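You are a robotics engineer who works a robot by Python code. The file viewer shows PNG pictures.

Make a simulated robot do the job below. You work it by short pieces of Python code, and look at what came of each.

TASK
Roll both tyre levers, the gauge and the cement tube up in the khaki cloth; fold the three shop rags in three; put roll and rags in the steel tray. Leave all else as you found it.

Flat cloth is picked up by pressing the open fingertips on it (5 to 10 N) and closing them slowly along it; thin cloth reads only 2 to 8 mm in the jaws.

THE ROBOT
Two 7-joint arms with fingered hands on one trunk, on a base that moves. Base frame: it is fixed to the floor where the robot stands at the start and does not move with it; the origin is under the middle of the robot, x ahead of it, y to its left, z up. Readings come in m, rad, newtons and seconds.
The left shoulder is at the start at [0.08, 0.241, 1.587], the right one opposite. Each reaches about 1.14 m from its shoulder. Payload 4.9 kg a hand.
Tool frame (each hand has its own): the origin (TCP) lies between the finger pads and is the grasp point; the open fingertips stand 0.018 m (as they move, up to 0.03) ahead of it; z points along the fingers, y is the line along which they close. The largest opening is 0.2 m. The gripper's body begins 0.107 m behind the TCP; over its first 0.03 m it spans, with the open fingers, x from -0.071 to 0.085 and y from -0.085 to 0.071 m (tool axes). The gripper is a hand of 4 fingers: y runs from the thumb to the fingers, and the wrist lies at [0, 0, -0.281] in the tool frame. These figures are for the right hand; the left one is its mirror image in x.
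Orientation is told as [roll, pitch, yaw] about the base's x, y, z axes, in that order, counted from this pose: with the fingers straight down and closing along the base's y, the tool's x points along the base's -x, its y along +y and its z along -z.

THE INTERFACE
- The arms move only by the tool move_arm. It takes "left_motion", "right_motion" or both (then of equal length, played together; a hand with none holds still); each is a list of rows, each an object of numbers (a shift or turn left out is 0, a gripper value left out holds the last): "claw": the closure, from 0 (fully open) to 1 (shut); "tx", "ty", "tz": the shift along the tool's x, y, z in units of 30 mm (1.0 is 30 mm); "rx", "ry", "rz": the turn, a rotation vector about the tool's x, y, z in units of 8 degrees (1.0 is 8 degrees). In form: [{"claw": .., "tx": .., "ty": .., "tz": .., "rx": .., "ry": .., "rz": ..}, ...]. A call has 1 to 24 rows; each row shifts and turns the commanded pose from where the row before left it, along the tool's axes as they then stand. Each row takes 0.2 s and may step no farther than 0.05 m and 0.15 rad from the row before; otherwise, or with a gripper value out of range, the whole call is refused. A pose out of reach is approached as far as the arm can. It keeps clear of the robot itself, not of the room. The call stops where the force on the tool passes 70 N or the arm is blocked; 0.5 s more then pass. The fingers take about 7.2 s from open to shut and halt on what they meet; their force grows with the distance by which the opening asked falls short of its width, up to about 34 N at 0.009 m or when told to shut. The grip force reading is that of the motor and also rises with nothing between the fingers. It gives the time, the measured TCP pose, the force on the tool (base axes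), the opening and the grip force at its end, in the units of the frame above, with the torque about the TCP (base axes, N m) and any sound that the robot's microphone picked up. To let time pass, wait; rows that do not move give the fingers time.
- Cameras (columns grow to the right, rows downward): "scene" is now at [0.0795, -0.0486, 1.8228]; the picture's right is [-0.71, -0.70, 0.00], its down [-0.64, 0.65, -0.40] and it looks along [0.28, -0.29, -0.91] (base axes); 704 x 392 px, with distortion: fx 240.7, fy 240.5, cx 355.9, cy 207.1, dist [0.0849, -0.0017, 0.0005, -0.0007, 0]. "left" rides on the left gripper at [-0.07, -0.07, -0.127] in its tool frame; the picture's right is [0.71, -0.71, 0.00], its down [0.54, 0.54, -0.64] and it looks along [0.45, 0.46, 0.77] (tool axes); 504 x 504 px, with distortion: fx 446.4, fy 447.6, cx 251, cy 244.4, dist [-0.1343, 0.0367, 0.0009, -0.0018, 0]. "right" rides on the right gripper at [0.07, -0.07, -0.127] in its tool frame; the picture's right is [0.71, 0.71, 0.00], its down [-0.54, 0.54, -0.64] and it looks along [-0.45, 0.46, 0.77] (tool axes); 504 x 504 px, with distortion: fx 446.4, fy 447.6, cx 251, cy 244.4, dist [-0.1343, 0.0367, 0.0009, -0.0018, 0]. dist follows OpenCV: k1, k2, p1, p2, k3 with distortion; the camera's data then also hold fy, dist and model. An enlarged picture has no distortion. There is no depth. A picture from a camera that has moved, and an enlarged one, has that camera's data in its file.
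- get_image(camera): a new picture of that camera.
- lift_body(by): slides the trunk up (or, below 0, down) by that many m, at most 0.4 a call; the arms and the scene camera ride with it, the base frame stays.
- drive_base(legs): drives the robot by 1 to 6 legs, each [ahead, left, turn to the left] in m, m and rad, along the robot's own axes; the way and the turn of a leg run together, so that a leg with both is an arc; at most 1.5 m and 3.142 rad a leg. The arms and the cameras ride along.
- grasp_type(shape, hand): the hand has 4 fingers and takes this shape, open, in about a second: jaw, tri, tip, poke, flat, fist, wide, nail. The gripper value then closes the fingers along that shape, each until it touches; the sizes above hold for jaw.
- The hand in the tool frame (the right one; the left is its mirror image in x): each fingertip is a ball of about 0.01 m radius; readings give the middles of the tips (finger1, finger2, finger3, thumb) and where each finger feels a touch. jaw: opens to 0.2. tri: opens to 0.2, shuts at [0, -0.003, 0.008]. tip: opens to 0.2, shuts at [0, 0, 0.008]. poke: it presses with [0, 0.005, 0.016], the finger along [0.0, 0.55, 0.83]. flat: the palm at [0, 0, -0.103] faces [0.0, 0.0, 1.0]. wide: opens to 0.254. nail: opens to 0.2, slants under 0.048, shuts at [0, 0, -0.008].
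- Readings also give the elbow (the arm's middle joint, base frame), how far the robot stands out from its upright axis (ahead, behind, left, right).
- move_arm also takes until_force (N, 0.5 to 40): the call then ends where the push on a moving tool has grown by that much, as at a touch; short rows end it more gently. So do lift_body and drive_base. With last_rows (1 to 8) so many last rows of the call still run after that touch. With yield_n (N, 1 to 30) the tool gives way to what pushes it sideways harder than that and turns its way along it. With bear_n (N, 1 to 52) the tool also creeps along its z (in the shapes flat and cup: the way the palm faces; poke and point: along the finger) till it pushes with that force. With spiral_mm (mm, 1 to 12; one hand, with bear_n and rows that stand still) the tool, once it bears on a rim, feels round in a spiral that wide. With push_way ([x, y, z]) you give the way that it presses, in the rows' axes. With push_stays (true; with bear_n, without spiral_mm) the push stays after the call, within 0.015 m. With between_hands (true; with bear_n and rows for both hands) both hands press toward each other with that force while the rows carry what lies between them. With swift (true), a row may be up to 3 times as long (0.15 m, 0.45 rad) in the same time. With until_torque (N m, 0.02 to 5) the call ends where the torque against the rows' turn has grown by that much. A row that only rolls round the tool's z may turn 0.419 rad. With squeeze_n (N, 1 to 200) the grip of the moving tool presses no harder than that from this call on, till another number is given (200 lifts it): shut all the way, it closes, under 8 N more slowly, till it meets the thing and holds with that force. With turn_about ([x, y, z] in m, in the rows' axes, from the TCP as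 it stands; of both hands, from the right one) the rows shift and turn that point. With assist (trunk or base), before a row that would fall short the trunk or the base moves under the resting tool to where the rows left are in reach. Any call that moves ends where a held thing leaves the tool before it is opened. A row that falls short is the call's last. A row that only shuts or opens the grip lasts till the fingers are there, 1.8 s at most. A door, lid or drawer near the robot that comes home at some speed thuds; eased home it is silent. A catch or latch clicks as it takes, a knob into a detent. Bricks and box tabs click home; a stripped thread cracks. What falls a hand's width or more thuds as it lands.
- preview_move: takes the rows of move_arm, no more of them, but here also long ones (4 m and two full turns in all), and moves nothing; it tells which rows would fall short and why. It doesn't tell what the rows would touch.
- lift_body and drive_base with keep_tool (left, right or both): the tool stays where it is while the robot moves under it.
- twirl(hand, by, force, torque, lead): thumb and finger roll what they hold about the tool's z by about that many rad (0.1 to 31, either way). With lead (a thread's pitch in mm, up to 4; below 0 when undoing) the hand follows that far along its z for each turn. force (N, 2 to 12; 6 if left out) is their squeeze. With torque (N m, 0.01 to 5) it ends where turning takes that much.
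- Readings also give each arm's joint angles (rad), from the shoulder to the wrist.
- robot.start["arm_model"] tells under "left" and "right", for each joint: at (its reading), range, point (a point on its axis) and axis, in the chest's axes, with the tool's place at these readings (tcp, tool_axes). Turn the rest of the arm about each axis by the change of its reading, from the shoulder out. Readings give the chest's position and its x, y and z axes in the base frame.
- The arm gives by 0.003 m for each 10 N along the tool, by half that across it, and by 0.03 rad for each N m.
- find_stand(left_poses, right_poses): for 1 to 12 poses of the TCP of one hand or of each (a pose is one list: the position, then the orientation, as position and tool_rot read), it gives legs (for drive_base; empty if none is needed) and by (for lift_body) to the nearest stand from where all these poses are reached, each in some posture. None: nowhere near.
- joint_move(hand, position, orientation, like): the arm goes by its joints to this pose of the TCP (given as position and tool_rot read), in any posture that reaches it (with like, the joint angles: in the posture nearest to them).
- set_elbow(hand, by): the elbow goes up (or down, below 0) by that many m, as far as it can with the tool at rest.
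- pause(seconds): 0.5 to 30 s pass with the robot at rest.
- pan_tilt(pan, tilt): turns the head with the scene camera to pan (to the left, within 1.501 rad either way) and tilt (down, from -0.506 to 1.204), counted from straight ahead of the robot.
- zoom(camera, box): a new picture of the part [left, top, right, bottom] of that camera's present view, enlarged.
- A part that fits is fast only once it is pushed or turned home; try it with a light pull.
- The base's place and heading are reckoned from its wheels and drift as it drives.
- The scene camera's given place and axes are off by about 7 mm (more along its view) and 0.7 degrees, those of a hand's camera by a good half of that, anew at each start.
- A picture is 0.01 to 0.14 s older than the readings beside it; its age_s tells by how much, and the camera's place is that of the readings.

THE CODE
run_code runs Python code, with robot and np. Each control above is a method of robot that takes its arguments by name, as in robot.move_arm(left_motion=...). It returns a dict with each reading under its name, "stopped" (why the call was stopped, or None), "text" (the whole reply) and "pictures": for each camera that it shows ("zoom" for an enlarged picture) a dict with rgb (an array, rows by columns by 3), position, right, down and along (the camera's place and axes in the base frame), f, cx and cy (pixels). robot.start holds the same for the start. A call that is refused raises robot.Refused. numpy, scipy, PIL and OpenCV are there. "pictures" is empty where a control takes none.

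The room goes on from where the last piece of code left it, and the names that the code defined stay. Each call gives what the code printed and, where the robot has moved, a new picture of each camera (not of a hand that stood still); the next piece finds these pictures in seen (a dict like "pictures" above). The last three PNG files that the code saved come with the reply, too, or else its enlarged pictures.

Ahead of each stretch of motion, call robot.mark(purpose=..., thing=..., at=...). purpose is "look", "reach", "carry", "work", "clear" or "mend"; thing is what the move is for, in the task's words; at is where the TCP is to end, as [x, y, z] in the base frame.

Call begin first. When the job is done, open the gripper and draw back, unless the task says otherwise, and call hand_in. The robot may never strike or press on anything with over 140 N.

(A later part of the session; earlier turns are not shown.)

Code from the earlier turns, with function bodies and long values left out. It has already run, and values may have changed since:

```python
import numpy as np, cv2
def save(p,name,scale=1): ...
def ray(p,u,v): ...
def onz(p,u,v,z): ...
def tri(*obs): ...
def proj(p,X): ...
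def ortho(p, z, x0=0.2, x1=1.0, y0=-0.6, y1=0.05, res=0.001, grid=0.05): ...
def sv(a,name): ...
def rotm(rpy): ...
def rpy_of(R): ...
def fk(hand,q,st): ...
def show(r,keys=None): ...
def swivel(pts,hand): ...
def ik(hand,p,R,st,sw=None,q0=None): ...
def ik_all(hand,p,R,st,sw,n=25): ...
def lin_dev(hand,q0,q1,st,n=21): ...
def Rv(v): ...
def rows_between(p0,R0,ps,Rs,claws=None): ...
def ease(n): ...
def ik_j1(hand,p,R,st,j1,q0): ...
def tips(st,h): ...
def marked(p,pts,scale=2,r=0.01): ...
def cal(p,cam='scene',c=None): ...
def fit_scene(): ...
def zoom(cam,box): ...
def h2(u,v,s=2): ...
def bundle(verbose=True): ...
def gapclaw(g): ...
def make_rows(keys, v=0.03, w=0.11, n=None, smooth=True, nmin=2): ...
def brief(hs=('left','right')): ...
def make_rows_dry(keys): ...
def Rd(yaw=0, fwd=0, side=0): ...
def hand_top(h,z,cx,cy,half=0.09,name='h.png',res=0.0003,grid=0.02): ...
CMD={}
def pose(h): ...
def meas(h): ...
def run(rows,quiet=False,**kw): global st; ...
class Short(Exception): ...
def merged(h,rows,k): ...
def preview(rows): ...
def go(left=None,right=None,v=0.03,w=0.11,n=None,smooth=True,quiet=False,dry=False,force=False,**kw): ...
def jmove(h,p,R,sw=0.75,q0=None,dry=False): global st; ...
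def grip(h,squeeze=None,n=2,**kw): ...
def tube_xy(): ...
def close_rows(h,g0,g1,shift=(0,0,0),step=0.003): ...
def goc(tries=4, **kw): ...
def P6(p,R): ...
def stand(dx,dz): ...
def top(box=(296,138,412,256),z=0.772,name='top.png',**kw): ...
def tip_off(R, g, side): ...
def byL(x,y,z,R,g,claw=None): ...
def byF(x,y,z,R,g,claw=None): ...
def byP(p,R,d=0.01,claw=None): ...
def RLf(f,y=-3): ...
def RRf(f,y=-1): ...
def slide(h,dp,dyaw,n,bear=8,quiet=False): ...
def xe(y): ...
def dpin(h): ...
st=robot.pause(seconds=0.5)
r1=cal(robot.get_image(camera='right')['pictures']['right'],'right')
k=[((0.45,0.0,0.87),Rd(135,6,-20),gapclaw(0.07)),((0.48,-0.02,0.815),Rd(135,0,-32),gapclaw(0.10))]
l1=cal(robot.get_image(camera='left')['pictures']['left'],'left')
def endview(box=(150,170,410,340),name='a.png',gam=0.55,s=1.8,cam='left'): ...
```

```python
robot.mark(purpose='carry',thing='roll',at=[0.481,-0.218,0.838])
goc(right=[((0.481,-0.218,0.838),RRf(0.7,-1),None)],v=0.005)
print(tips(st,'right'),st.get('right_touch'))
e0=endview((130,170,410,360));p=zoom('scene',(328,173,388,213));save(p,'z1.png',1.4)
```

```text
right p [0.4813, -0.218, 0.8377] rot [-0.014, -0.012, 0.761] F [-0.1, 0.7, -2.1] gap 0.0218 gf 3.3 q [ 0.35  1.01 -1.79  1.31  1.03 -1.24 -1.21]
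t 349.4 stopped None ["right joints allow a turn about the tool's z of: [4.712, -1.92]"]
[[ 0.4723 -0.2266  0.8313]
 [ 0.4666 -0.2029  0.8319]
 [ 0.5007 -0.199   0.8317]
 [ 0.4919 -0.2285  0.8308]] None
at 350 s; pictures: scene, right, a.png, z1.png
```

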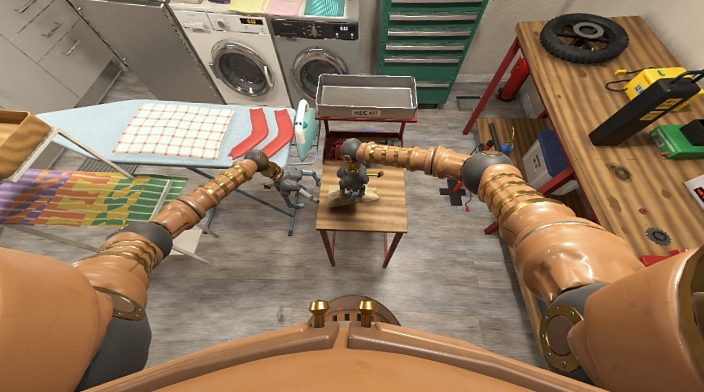

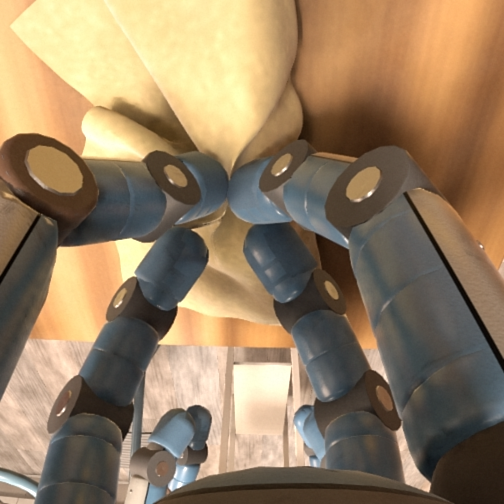

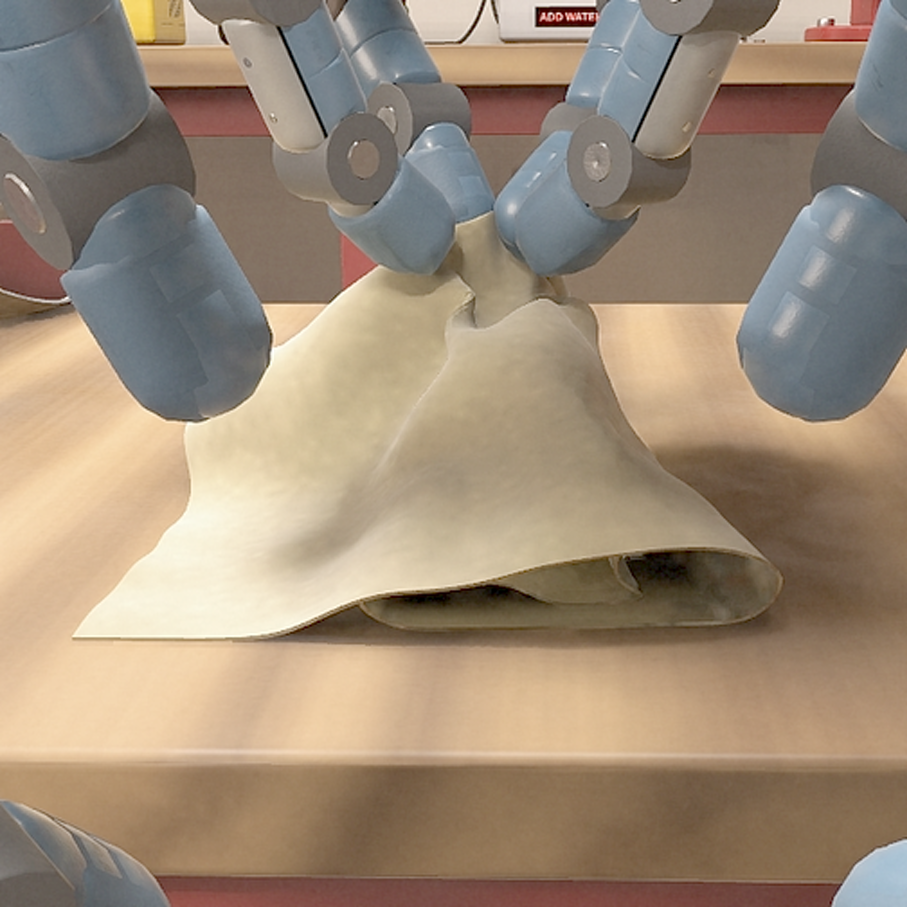

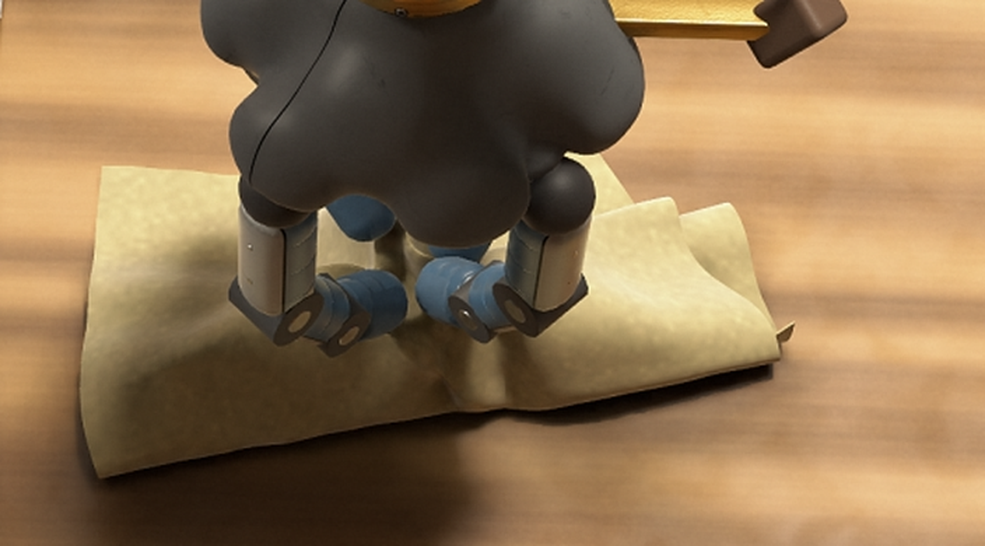

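```python
robot.mark(purpose='mend',thing='roll',at=[0.49,-0.218,0.803])
goc(right=[((0.487,-0.218,0.806),RRf(0.7,-1),None)],v=0.01,quiet=True)
goc(right=[((0.489,-0.218,0.804),RRf(0.7,-1),gapclaw(0.075)),((0.489,-0.222,0.83),RRf(0.7,-1),gapclaw(0.09))],v=0.012,quiet=True)
e0=endview((130,170,410,360))
robot.mark(purpose='reach',thing='roll',at=[0.49,-0.345,0.85])
goc(right=[((0.49,-0.28,0.85),RRf(0.7,-1),gapclaw(0.105)),((0.49,-0.345,0.85),RRf(0.7,-1),gapclaw(0.117))],
    left=[((0.48,-0.04,0.84),Rd(135,0,-16),gapclaw(0.11)),((0.478,-0.078,0.85),RLf(0.7,0),gapclaw(0.117))],v=0.02)
p=top(box=(318,160,398,225),z=0.778,x0=0.4,x1=0.62,y0=-0.4,y1=-0.04,res=0.0004)
```

```text
left p [0.4773, -0.0788, 0.8505] rot [-0.007, 0.014, 2.358] F [-2.8, -1.3, -2.8] gap 0.1164 gf 0.1 q [ 0.69  0.97 -1.81  1.48  0.96 -1.31 -1.41]
right p [0.4898, -0.3455, 0.8497] rot [-0.012, -0.014, 0.763] F [-1.3, 0.5, 0.0] gap 0.1164 gf 0.0 q [ 0.62  1.05 -1.87  1.44  1.04 -1.23 -1.33]
t 357.5 stopped None ["left joints allow a turn about the tool's z of: [1.745, -5.061]", "right joints allow a turn about the tool's z of: [4.887, -1.745]"]
at 358 s; pictures: scene, right, left, a.png, top.png
```

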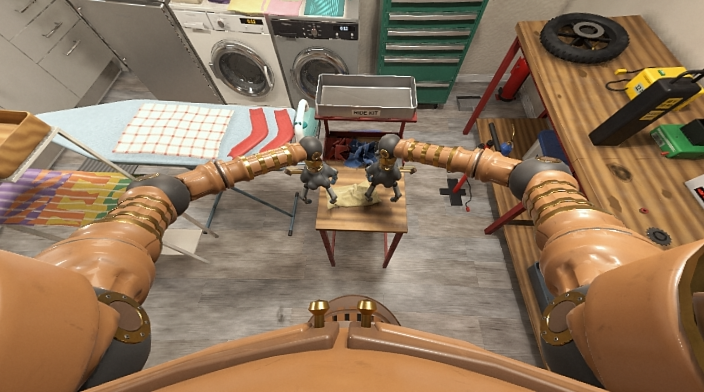

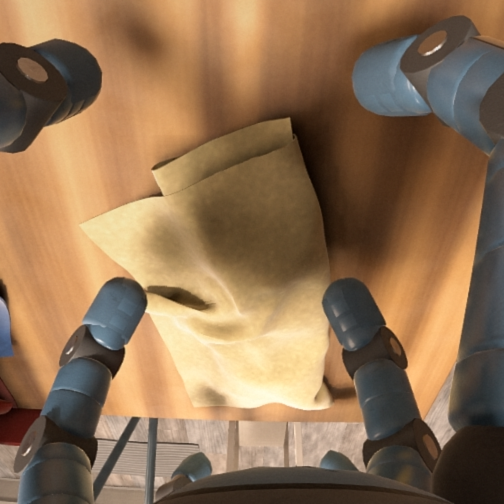

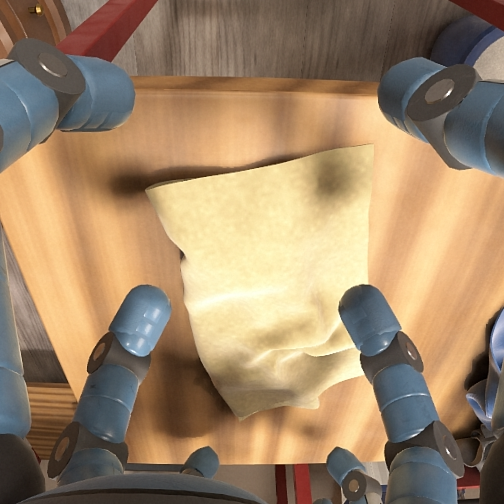

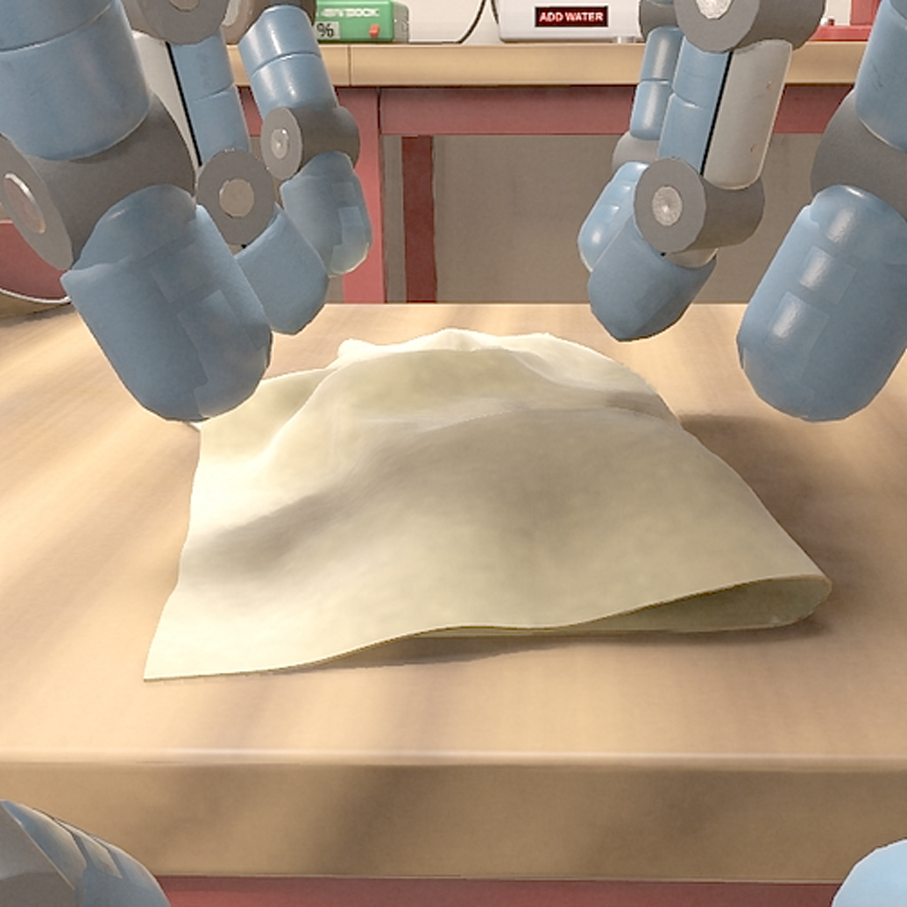

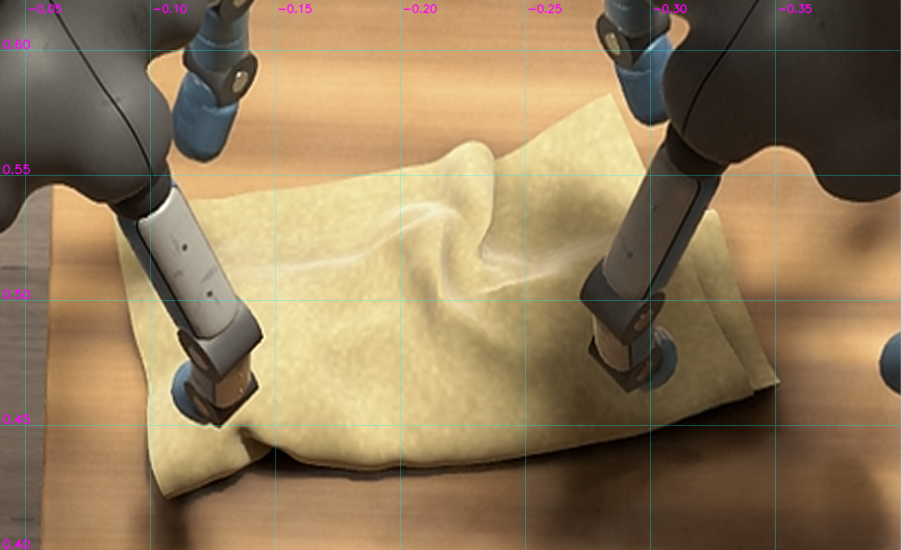

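```python
pl=hand_top('left',0.776,0.49,-0.17,half=0.12,res=0.0003,name='a.png')
pr=hand_top('right',0.776,0.50,-0.27,half=0.12,res=0.0003,name='b.png')
p=zoom('scene',(323,173,388,216));im=p['rgb'].astype(float)/255;g=im.mean(2);hp=g-cv2.GaussianBlur(g,(0,0),18);sv(cv2.resize(np.clip(cv2.GaussianBlur(hp,(0,0),1.5)*4+0.5,0,1)[...,None].repeat(3,2).__mul__(255).astype(np.uint8),None,fx=1.5,fy=1.5),'z1.png')
```

```text
at 358 s; pictures: a.png, b.png, z1.png
```

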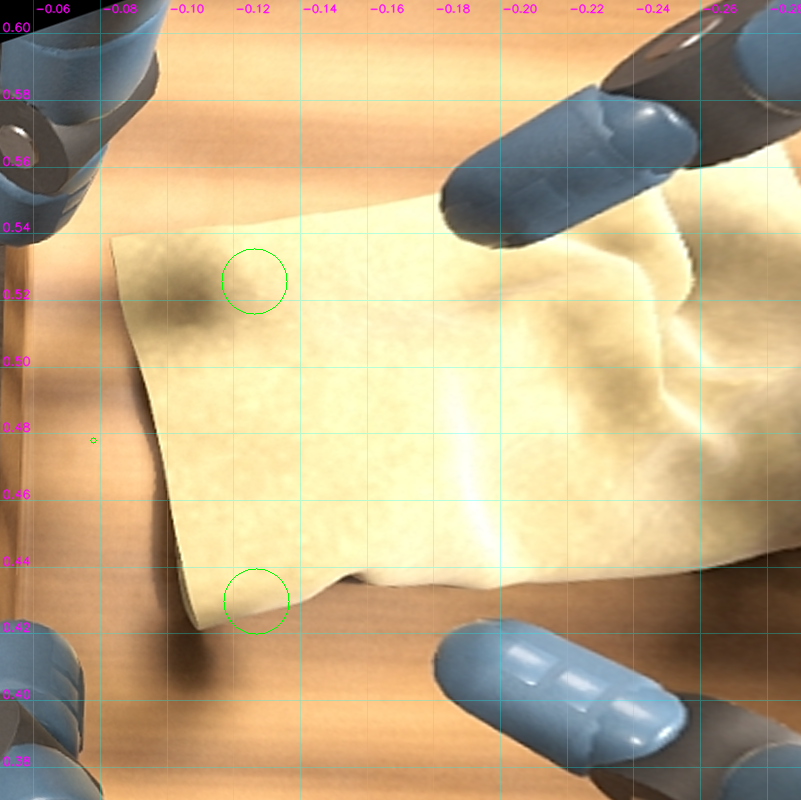

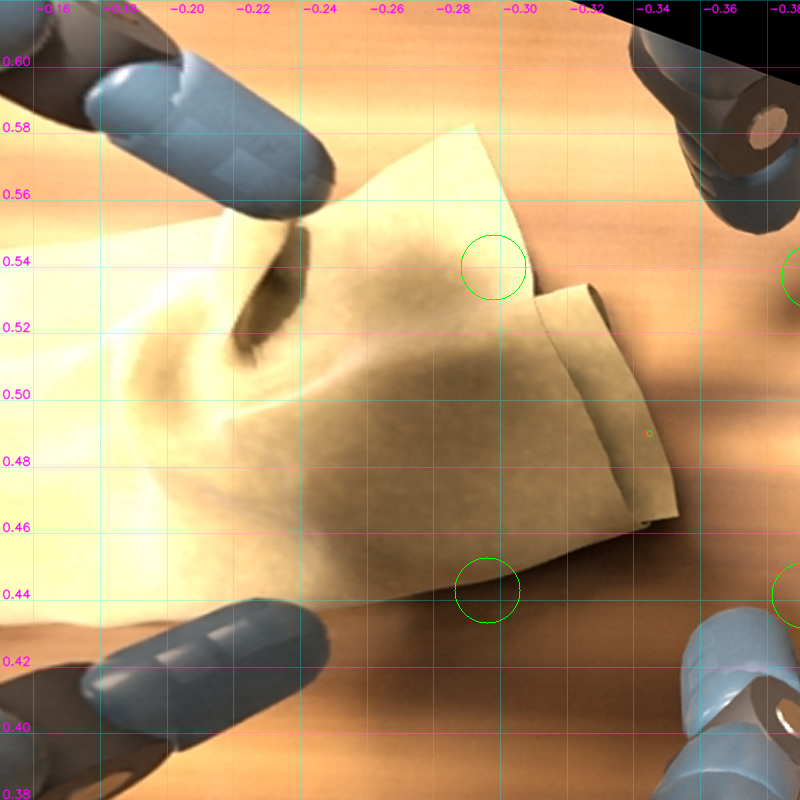

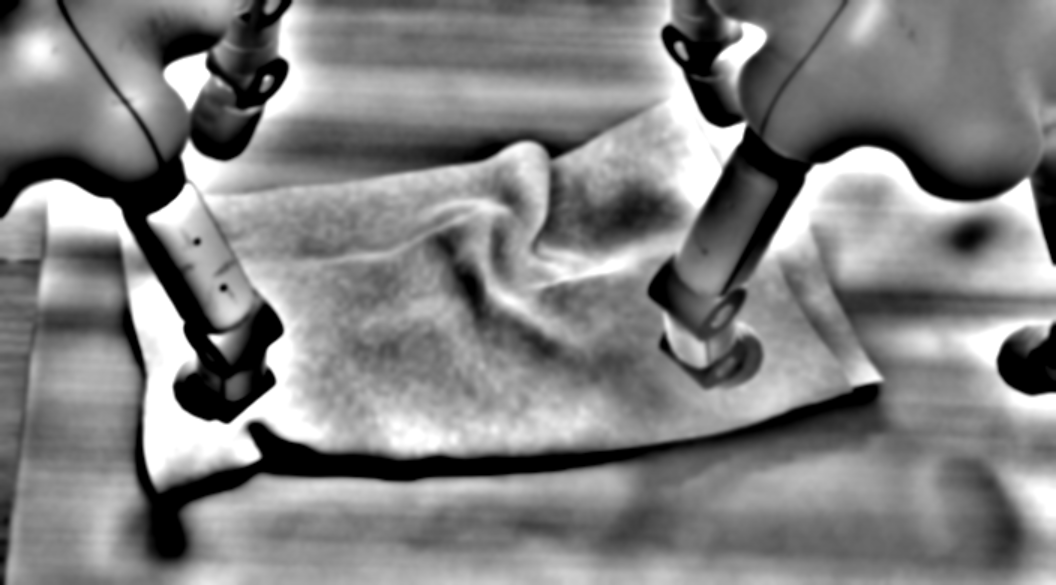

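```python
E={'left':(np.array([0.462,-0.124]),9,+1),'right':(np.array([0.492,-0.309]),19,-1)}
def endkey(h,g,z):
    c,a,s=E[h];u=np.array([-np.sin(np.radians(a)),np.cos(np.radians(a))])*s
    R=RLf(0.3,a) if h=='left' else RRf(0.3,a)
    return (np.r_[c+u*(g/2+0.0095)/2**.5,z],R,gapclaw(g))
robot.mark(purpose='reach',thing='roll',at=[float(a) for a in endkey('right',0.134,0.7915)[0]])
go(left=[endkey('left',0.134,0.825),endkey('left',0.134,0.7915)],right=[endkey('right',0.134,0.825),endkey('right',0.134,0.7915)],v=0.012,w=0.08)
print(tips(st,'left'),tips(st,'right'))
```

```text
left p [0.4531, -0.0711, 0.7918] rot [-0.007, 0.005, 2.513] F [-0.5, -0.5, -2.8] gap 0.132 gf 0.1 q [ 0.71  0.89 -1.85  1.42  0.89 -1.25 -1.29]
right p [0.5099, -0.3595, 0.7908] rot [-0.004, -0.007, 1.11] F [0.6, -0.6, 1.9] gap 0.1342 gf 0.0 q [ 0.54  1.02 -1.91  1.22  1.11 -1.1  -1.78]
t 360.2 stopped None ["left joints allow a turn about the tool's z of: [1.92, -4.887]", "right joints allow a turn about the tool's z of: [5.236, -1.222]"]
[[ 0.3912 -0.0267  0.7828]
 [ 0.4083 -0.1327  0.7832]
 [ 0.5152 -0.1157  0.7832]
 [ 0.4971 -0.0096  0.7842]] [[ 0.4755 -0.4277  0.7818]
 [ 0.4415 -0.3255  0.7816]
 [ 0.5437 -0.2917  0.7823]
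 [ 0.5784 -0.3938  0.7824]]
at 360 s; pictures: scene, right, left
```

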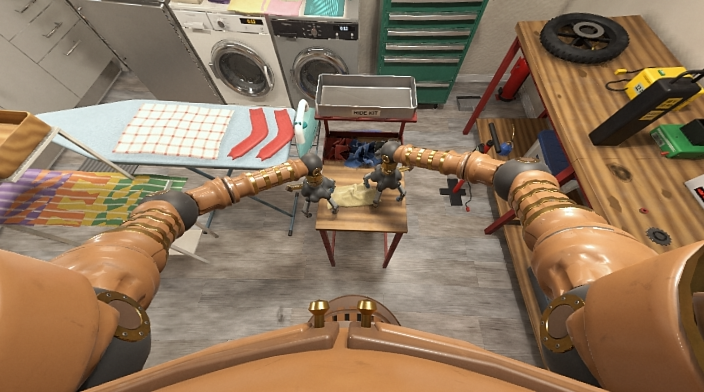

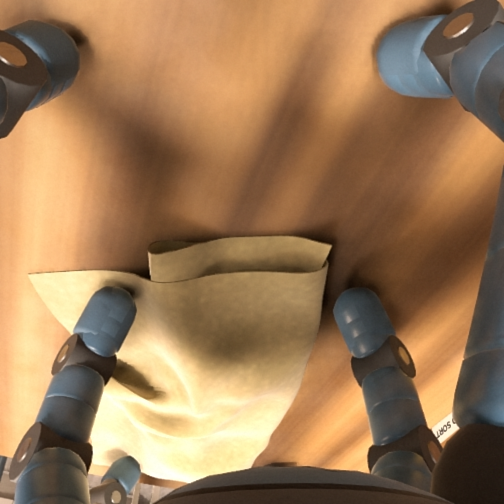

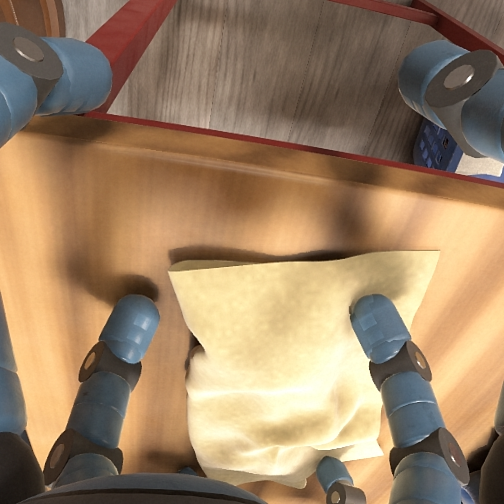

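```python
ZE={'left':0.7907,'right':0.7915}
def endclose(g0,g1,**kw):
    n=int(np.ceil((g0-g1)/0.0052));rows={}
    for h in('left','right'):
        ks=[endkey(h,g,ZE[h]) for g in np.linspace(g0,g1,n+1)[1:]]
        rows[h]=rows_between(*pose(h),[k[0] for k in ks],[k[1] for k in ks],[k[2] for k in ks])
    return run(rows,**kw)
robot.mark(purpose='reach',thing='roll',at=[float(a) for a in endkey('right',0.0,0.7915)[0]])
endclose(0.134,0.05,squeeze_n=12)
print(tips(st,'left'),tips(st,'right'))
```

```text
left p [0.4579, -0.0987, 0.7908] rot [-0.007, 0.005, 2.512] F [-1.2, -0.1, -1.2] gap 0.0506 gf 0.0 q [ 0.64  0.88 -1.81  1.38  0.88 -1.26 -1.26]
right p [0.5009, -0.3328, 0.7913] rot [-0.004, -0.007, 1.11] F [0.9, -1.9, 0.2] gap 0.0497 gf 0.1 q [ 0.51  1.01 -1.9   1.24  1.09 -1.12 -1.74]
t 364.9 stopped None ["left joints allow a turn about the tool's z of: [1.92, -4.887]", "right joints allow a turn about the tool's z of: [5.236, -1.222]"]
[[ 0.4308 -0.0793  0.7824]
 [ 0.4374 -0.1264  0.7818]
 [ 0.4849 -0.1189  0.7828]
 [ 0.478  -0.0716  0.7833]] [[ 0.4861 -0.3632  0.7829]
 [ 0.469  -0.3179  0.7832]
 [ 0.5171 -0.3005  0.7836]
 [ 0.5316 -0.3488  0.7839]]
at 365 s; pictures: scene, right, left
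```

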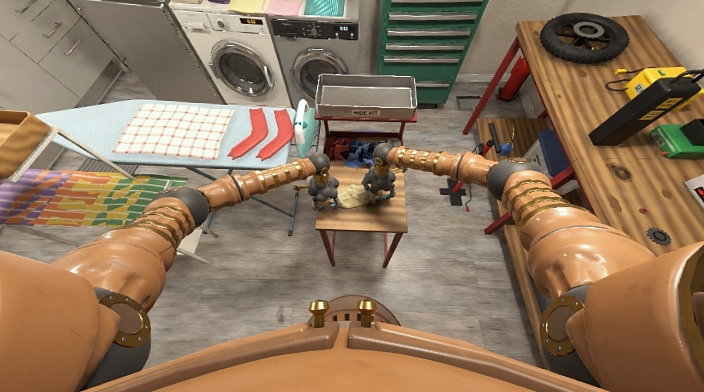

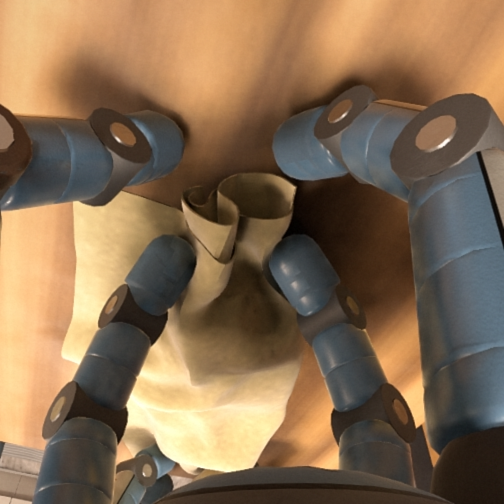

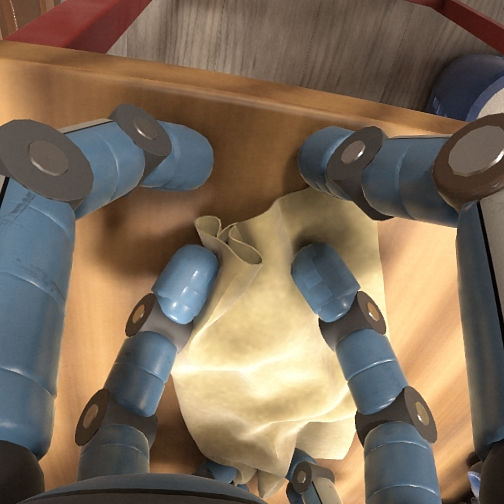

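```python
e0=endview((160,140,390,370),'a.png',0.8,1.8);e1=endview((130,130,350,350),'b.png',0.7,1.8,cam='right')
```

```text
at 365 s; pictures: a.png, b.png
```

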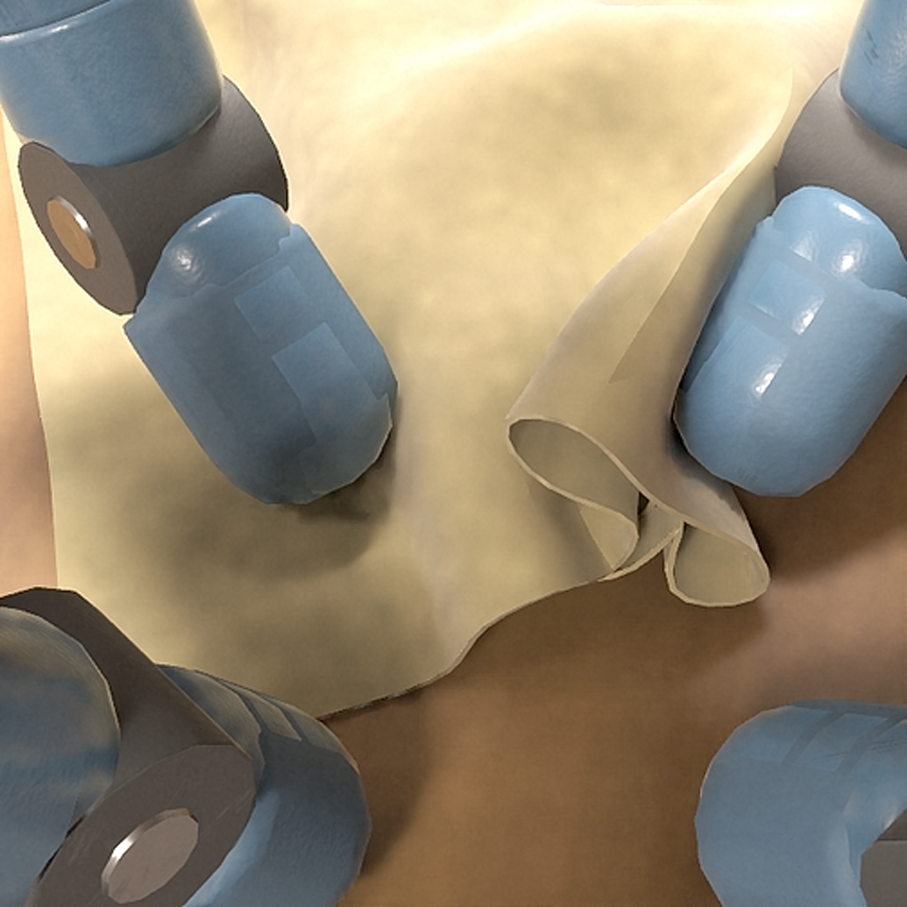

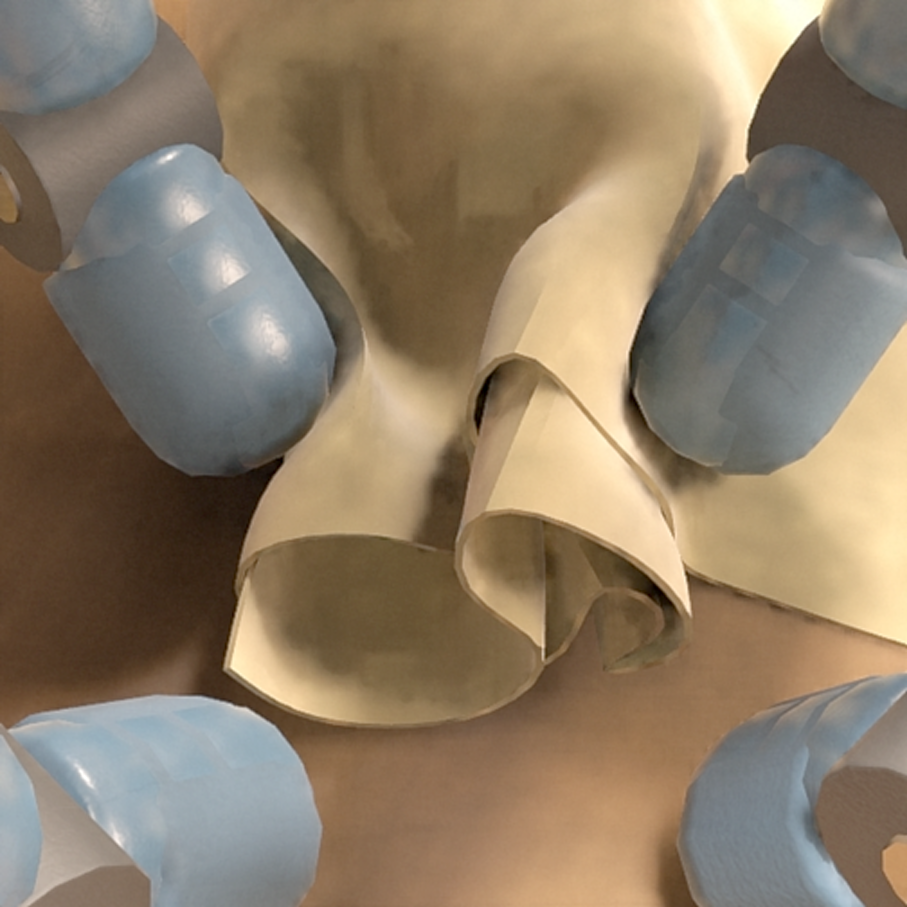

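```python
ZE={'left':0.7897,'right':0.791}
endclose(0.05,0.012,quiet=True)
grip(['left','right'],12,n=3)
print(tips(st,'left'),tips(st,'right'))
e0=endview((160,120,390,350),'a.png',0.8,1.8);e1=endview((130,120,350,340),'b.png',0.7,1.8,cam='right')
```

```text
left p [0.4595, -0.1122, 0.7905] rot [-0.007, 0.005, 2.513] F [-0.9, 0.0, -0.5] gap 0.0132 gf 12.1 q [ 0.61  0.88 -1.81  1.36  0.89 -1.25 -1.25]
right p [0.4961, -0.3195, 0.7904] rot [-0.004, -0.007, 1.11] F [-0.6, -1.4, 0.6] gap 0.0149 gf 11.7 q [ 0.49  1.01 -1.89  1.24  1.08 -1.12 -1.71]
t 368.0 stopped None ['left_mean force: [-0.93, -0.06, -0.51]', 'right_mean force: [-0.62, -1.53, 0.6]', "left joints allow a turn about the tool's z of: [1.92, -4.887]", "right joints allow a turn about the tool's z of: [5.236, -1.396]"]
[[ 0.4505 -0.1068  0.7842]
 [ 0.4497 -0.1217  0.7847]
 [ 0.4713 -0.1185  0.7842]
 [ 0.4662 -0.1033  0.7842]] [[ 0.4905 -0.3319  0.7832]
 [ 0.4827 -0.3119  0.7834]
 [ 0.504  -0.3077  0.7839]
 [ 0.5082 -0.3248  0.7847]]
at 368 s; pictures: scene, right, left, a.png, b.png
```

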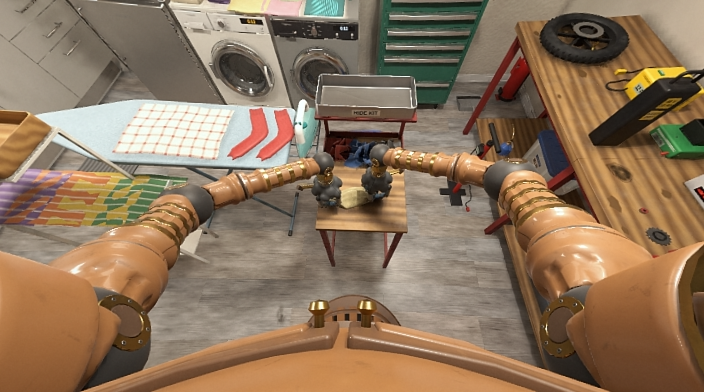

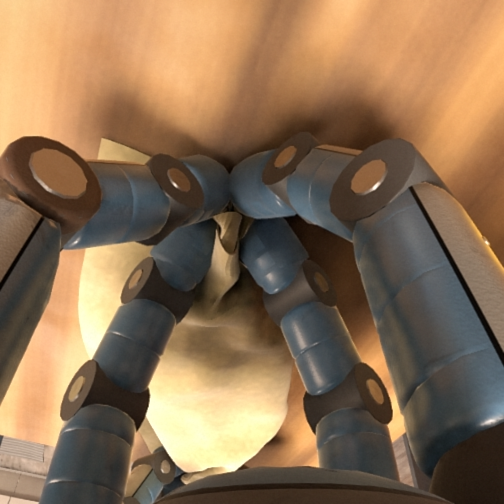

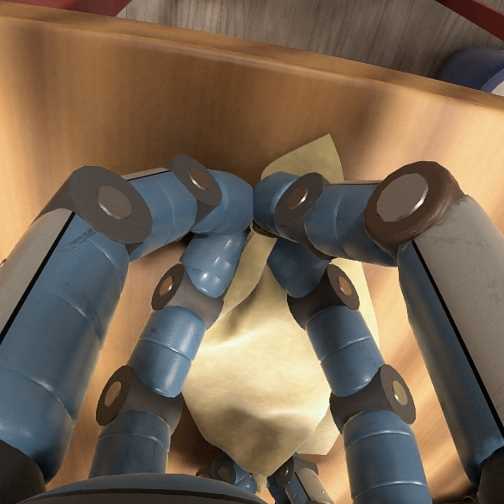

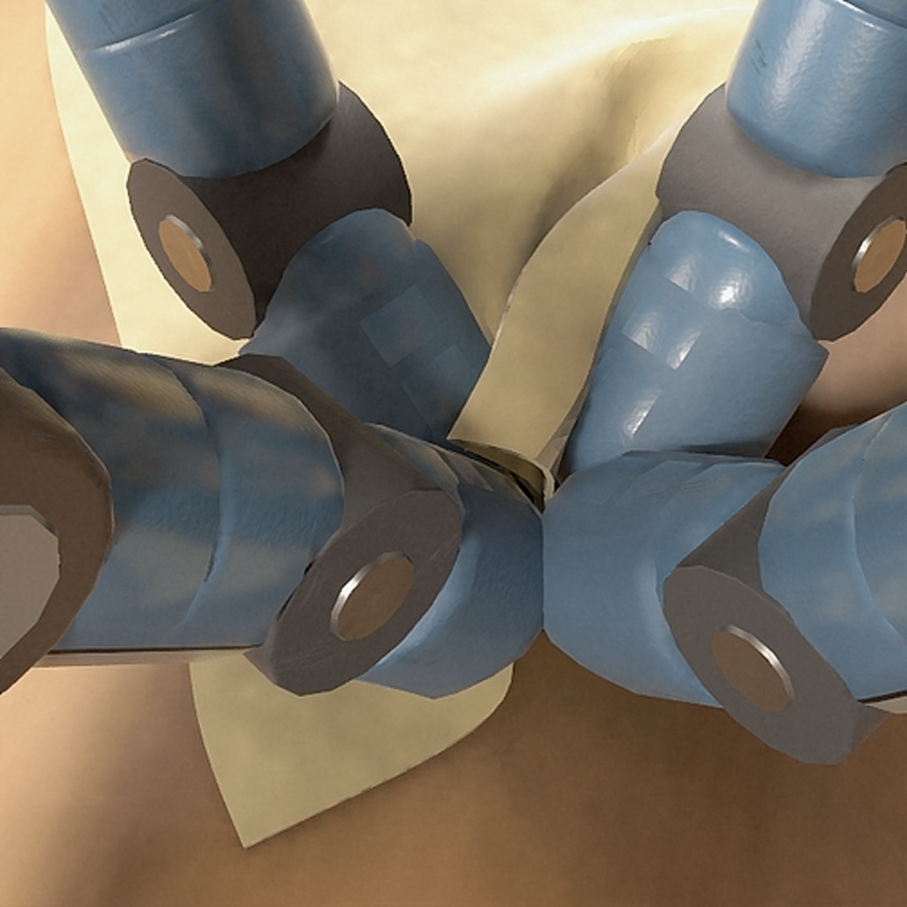

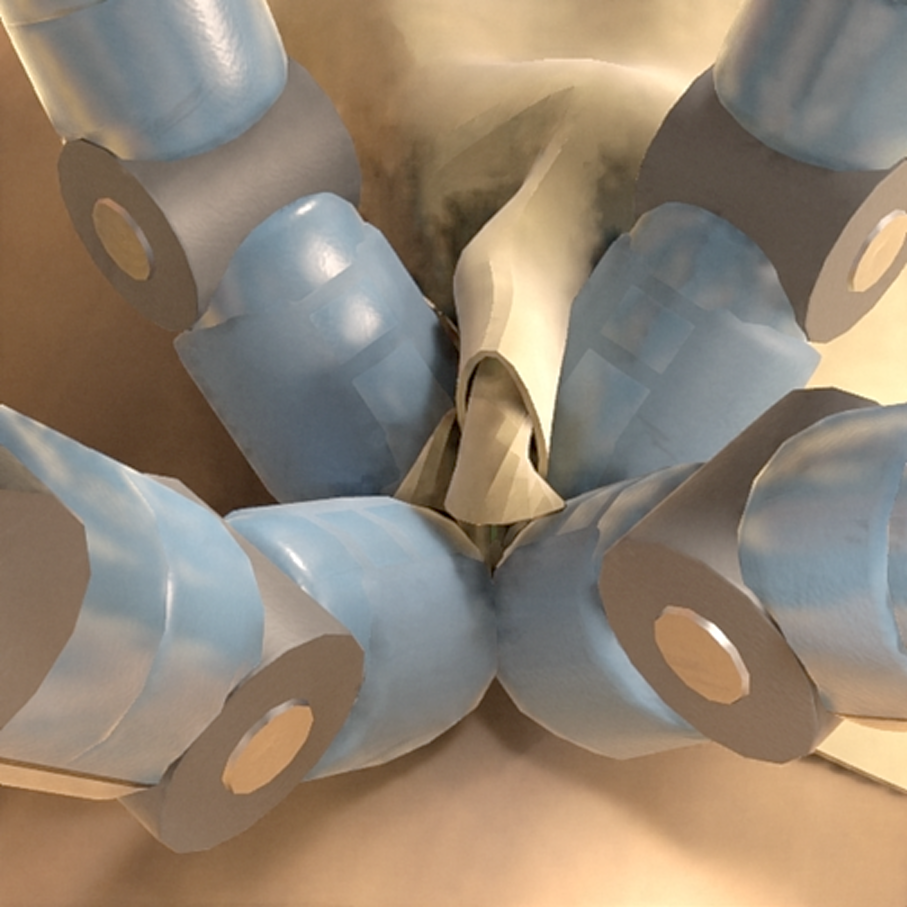

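```python
robot.mark(purpose='carry',thing='roll',at=[0.48,-0.324,0.825])
goc(left=[((0.463,-0.111,0.806),RLf(0.3,7),None),((0.472,-0.109,0.825),RLf(0.3,3),None)],right=[((0.493,-0.322,0.806),RRf(0.3,14),None),((0.484,-0.324,0.825),RRf(0.3,6),None)],v=0.005,w=0.04)
print(tips(st,'left'),tips(st,'right'))
p=zoom('scene',(323,168,388,213));save(p,'z1.png',1.4)
```

```text
left p [0.4715, -0.1078, 0.8257] rot [-0.005, 0.002, 2.405] F [0.0, -0.3, -4.6] gap 0.0132 gf 12.3 q [ 0.61  0.94 -1.8   1.42  0.94 -1.29 -1.34]
right p [0.4846, -0.3236, 0.8235] rot [-0.004, -0.007, 0.887] F [-0.2, 1.7, 0.2] gap 0.0149 gf 12.7 q [ 0.55  1.03 -1.88  1.37  1.05 -1.19 -1.45]
t 370.5 stopped None ["left joints allow a turn about the tool's z of: [1.745, -4.887]", "right joints allow a turn about the tool's z of: [5.061, -1.571]"]
[[ 0.4616 -0.1007  0.8197]
 [ 0.4607 -0.1162  0.8199]
 [ 0.4825 -0.1153  0.8193]
 [ 0.4791 -0.0996  0.8194]] [[ 0.4765 -0.3332  0.8173]
 [ 0.4732 -0.3132  0.8165]
 [ 0.4949 -0.3139  0.817 ]
 [ 0.4953 -0.3315  0.8178]]
at 371 s; pictures: scene, right, left, z1.png
```

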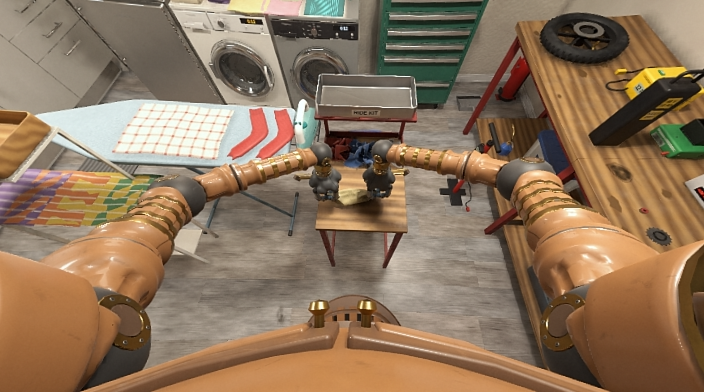

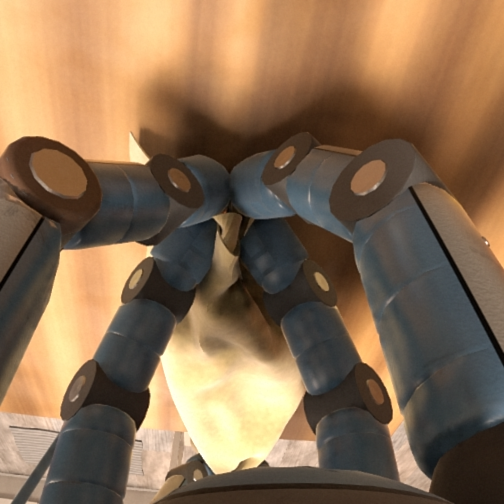

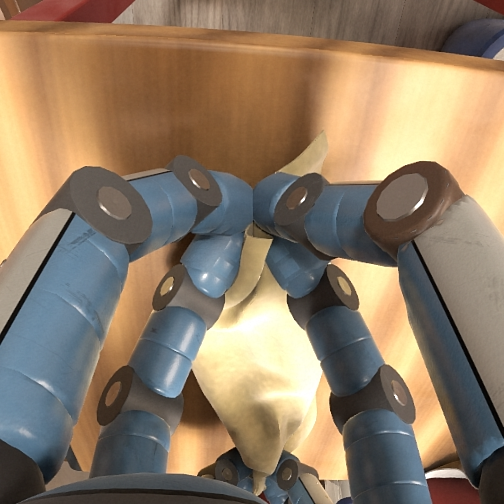

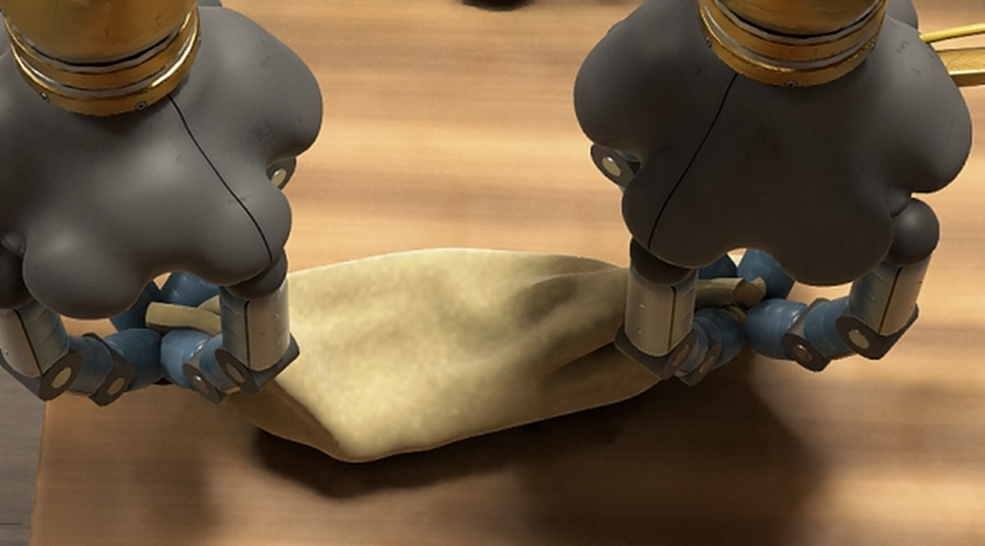

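```python
robot.mark(purpose='carry',thing='roll',at=[0.48,-0.326,0.90])
goc(left=[((0.482,-0.108,0.90),RLf(2,-1),None)],right=[((0.478,-0.325,0.899),RRf(2,0),None)],v=0.012,w=0.04)
p=zoom('scene',(320,150,392,205));save(p,'z1.png',1.4)
```

```text
left p [0.4807, -0.1075, 0.9004] rot [-0.024, 0.021, 2.341] F [-1.9, -1.6, -4.1] gap 0.0132 gf 12.6 q [ 0.65  1.02 -1.77  1.57  0.98 -1.38 -1.35]
right p [0.4775, -0.3263, 0.8995] rot [-0.023, -0.026, 0.782] F [0.2, 1.1, -1.4] gap 0.0149 gf 11.7 q [ 0.63  1.09 -1.85  1.58  1.04 -1.3  -1.26]
t 373.0 stopped None ["left joints allow a turn about the tool's z of: [1.745, -5.061]", "right joints allow a turn about the tool's z of: [4.887, -1.92]"]
at 373 s; pictures: scene, right, left, z1.png
```

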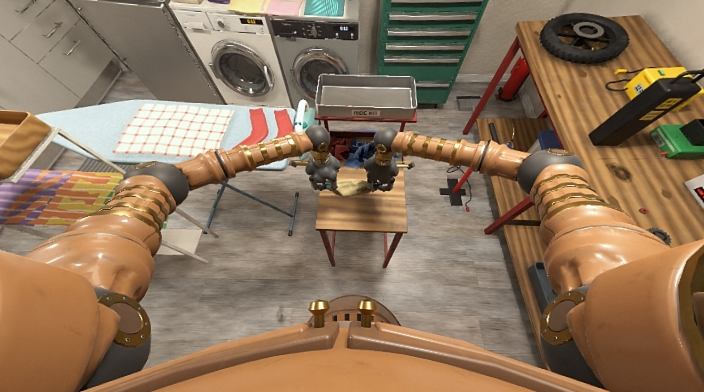

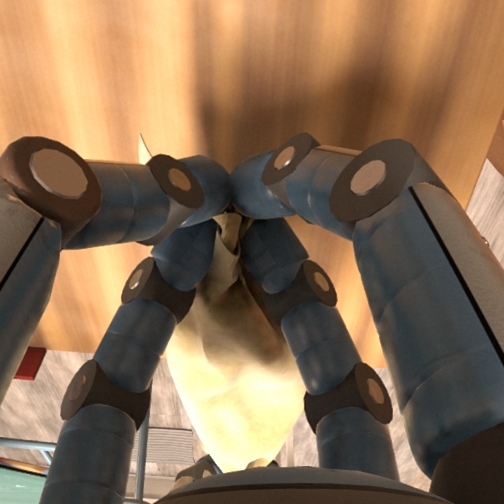

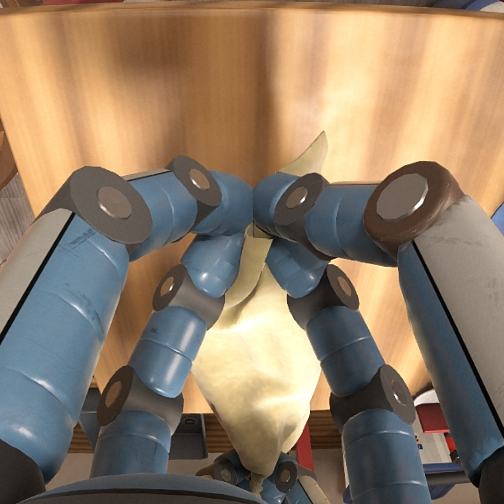

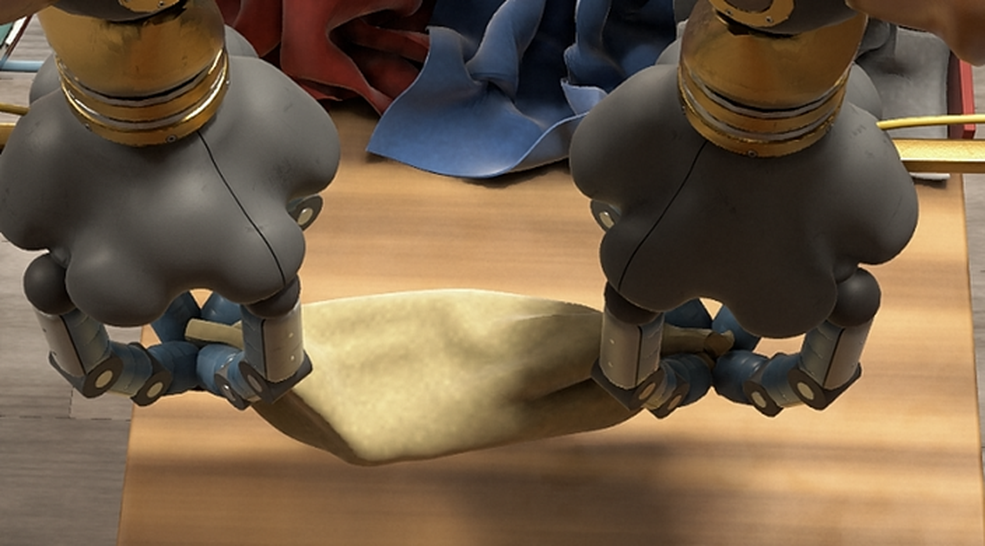

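```python
robot.mark(purpose='carry',thing='roll',at=[0.66,-0.381,1.22])
goc(left=[((0.50,-0.135,1.02),RLf(5,-2),None),((0.533,-0.163,1.14),RLf(8,-2.5),None)],right=[((0.493,-0.352,1.019),RRf(5,-1.5),None),((0.523,-0.38,1.139),RRf(8,-2.5),None)],v=0.022,w=0.05,quiet=True)
st=robot.lift_body(by=0.08);CMD.clear();print(st['stopped'])
pT1=zoom('scene',(305,58,431,138))
st=robot.drive_base(legs=[[0.13,0,0]]);CMD.clear();brief()
print(st['robot x, y, heading'],st['chest position'])
pT2=zoom('scene',(295,80,441,180));save(pT2,'z1.png',1.5);save(pT1,'z0.png',1.5)
```

```text
None
left p [0.6631, -0.1598, 1.2189] rot [-0.101, 0.098, 2.309] F [-1.9, -0.3, -3.4] gap 0.0132 gf 11.5 q [ 0.54  1.28 -1.52  1.75  1.16 -1.62 -1.23]
right p [0.6529, -0.3795, 1.2182] rot [-0.098, -0.101, 0.744] F [-1.4, 2.5, 0.1] gap 0.0149 gf 11.7 q [ 0.76  1.37 -1.62  1.86  1.23 -1.52 -1.19]
t 380.8 stopped None []
[-0.0492, -0.2207, 0.006] [-0.0341, -0.2215, 1.5976]
at 381 s; pictures: scene, right, left, z1.png, z0.png
```

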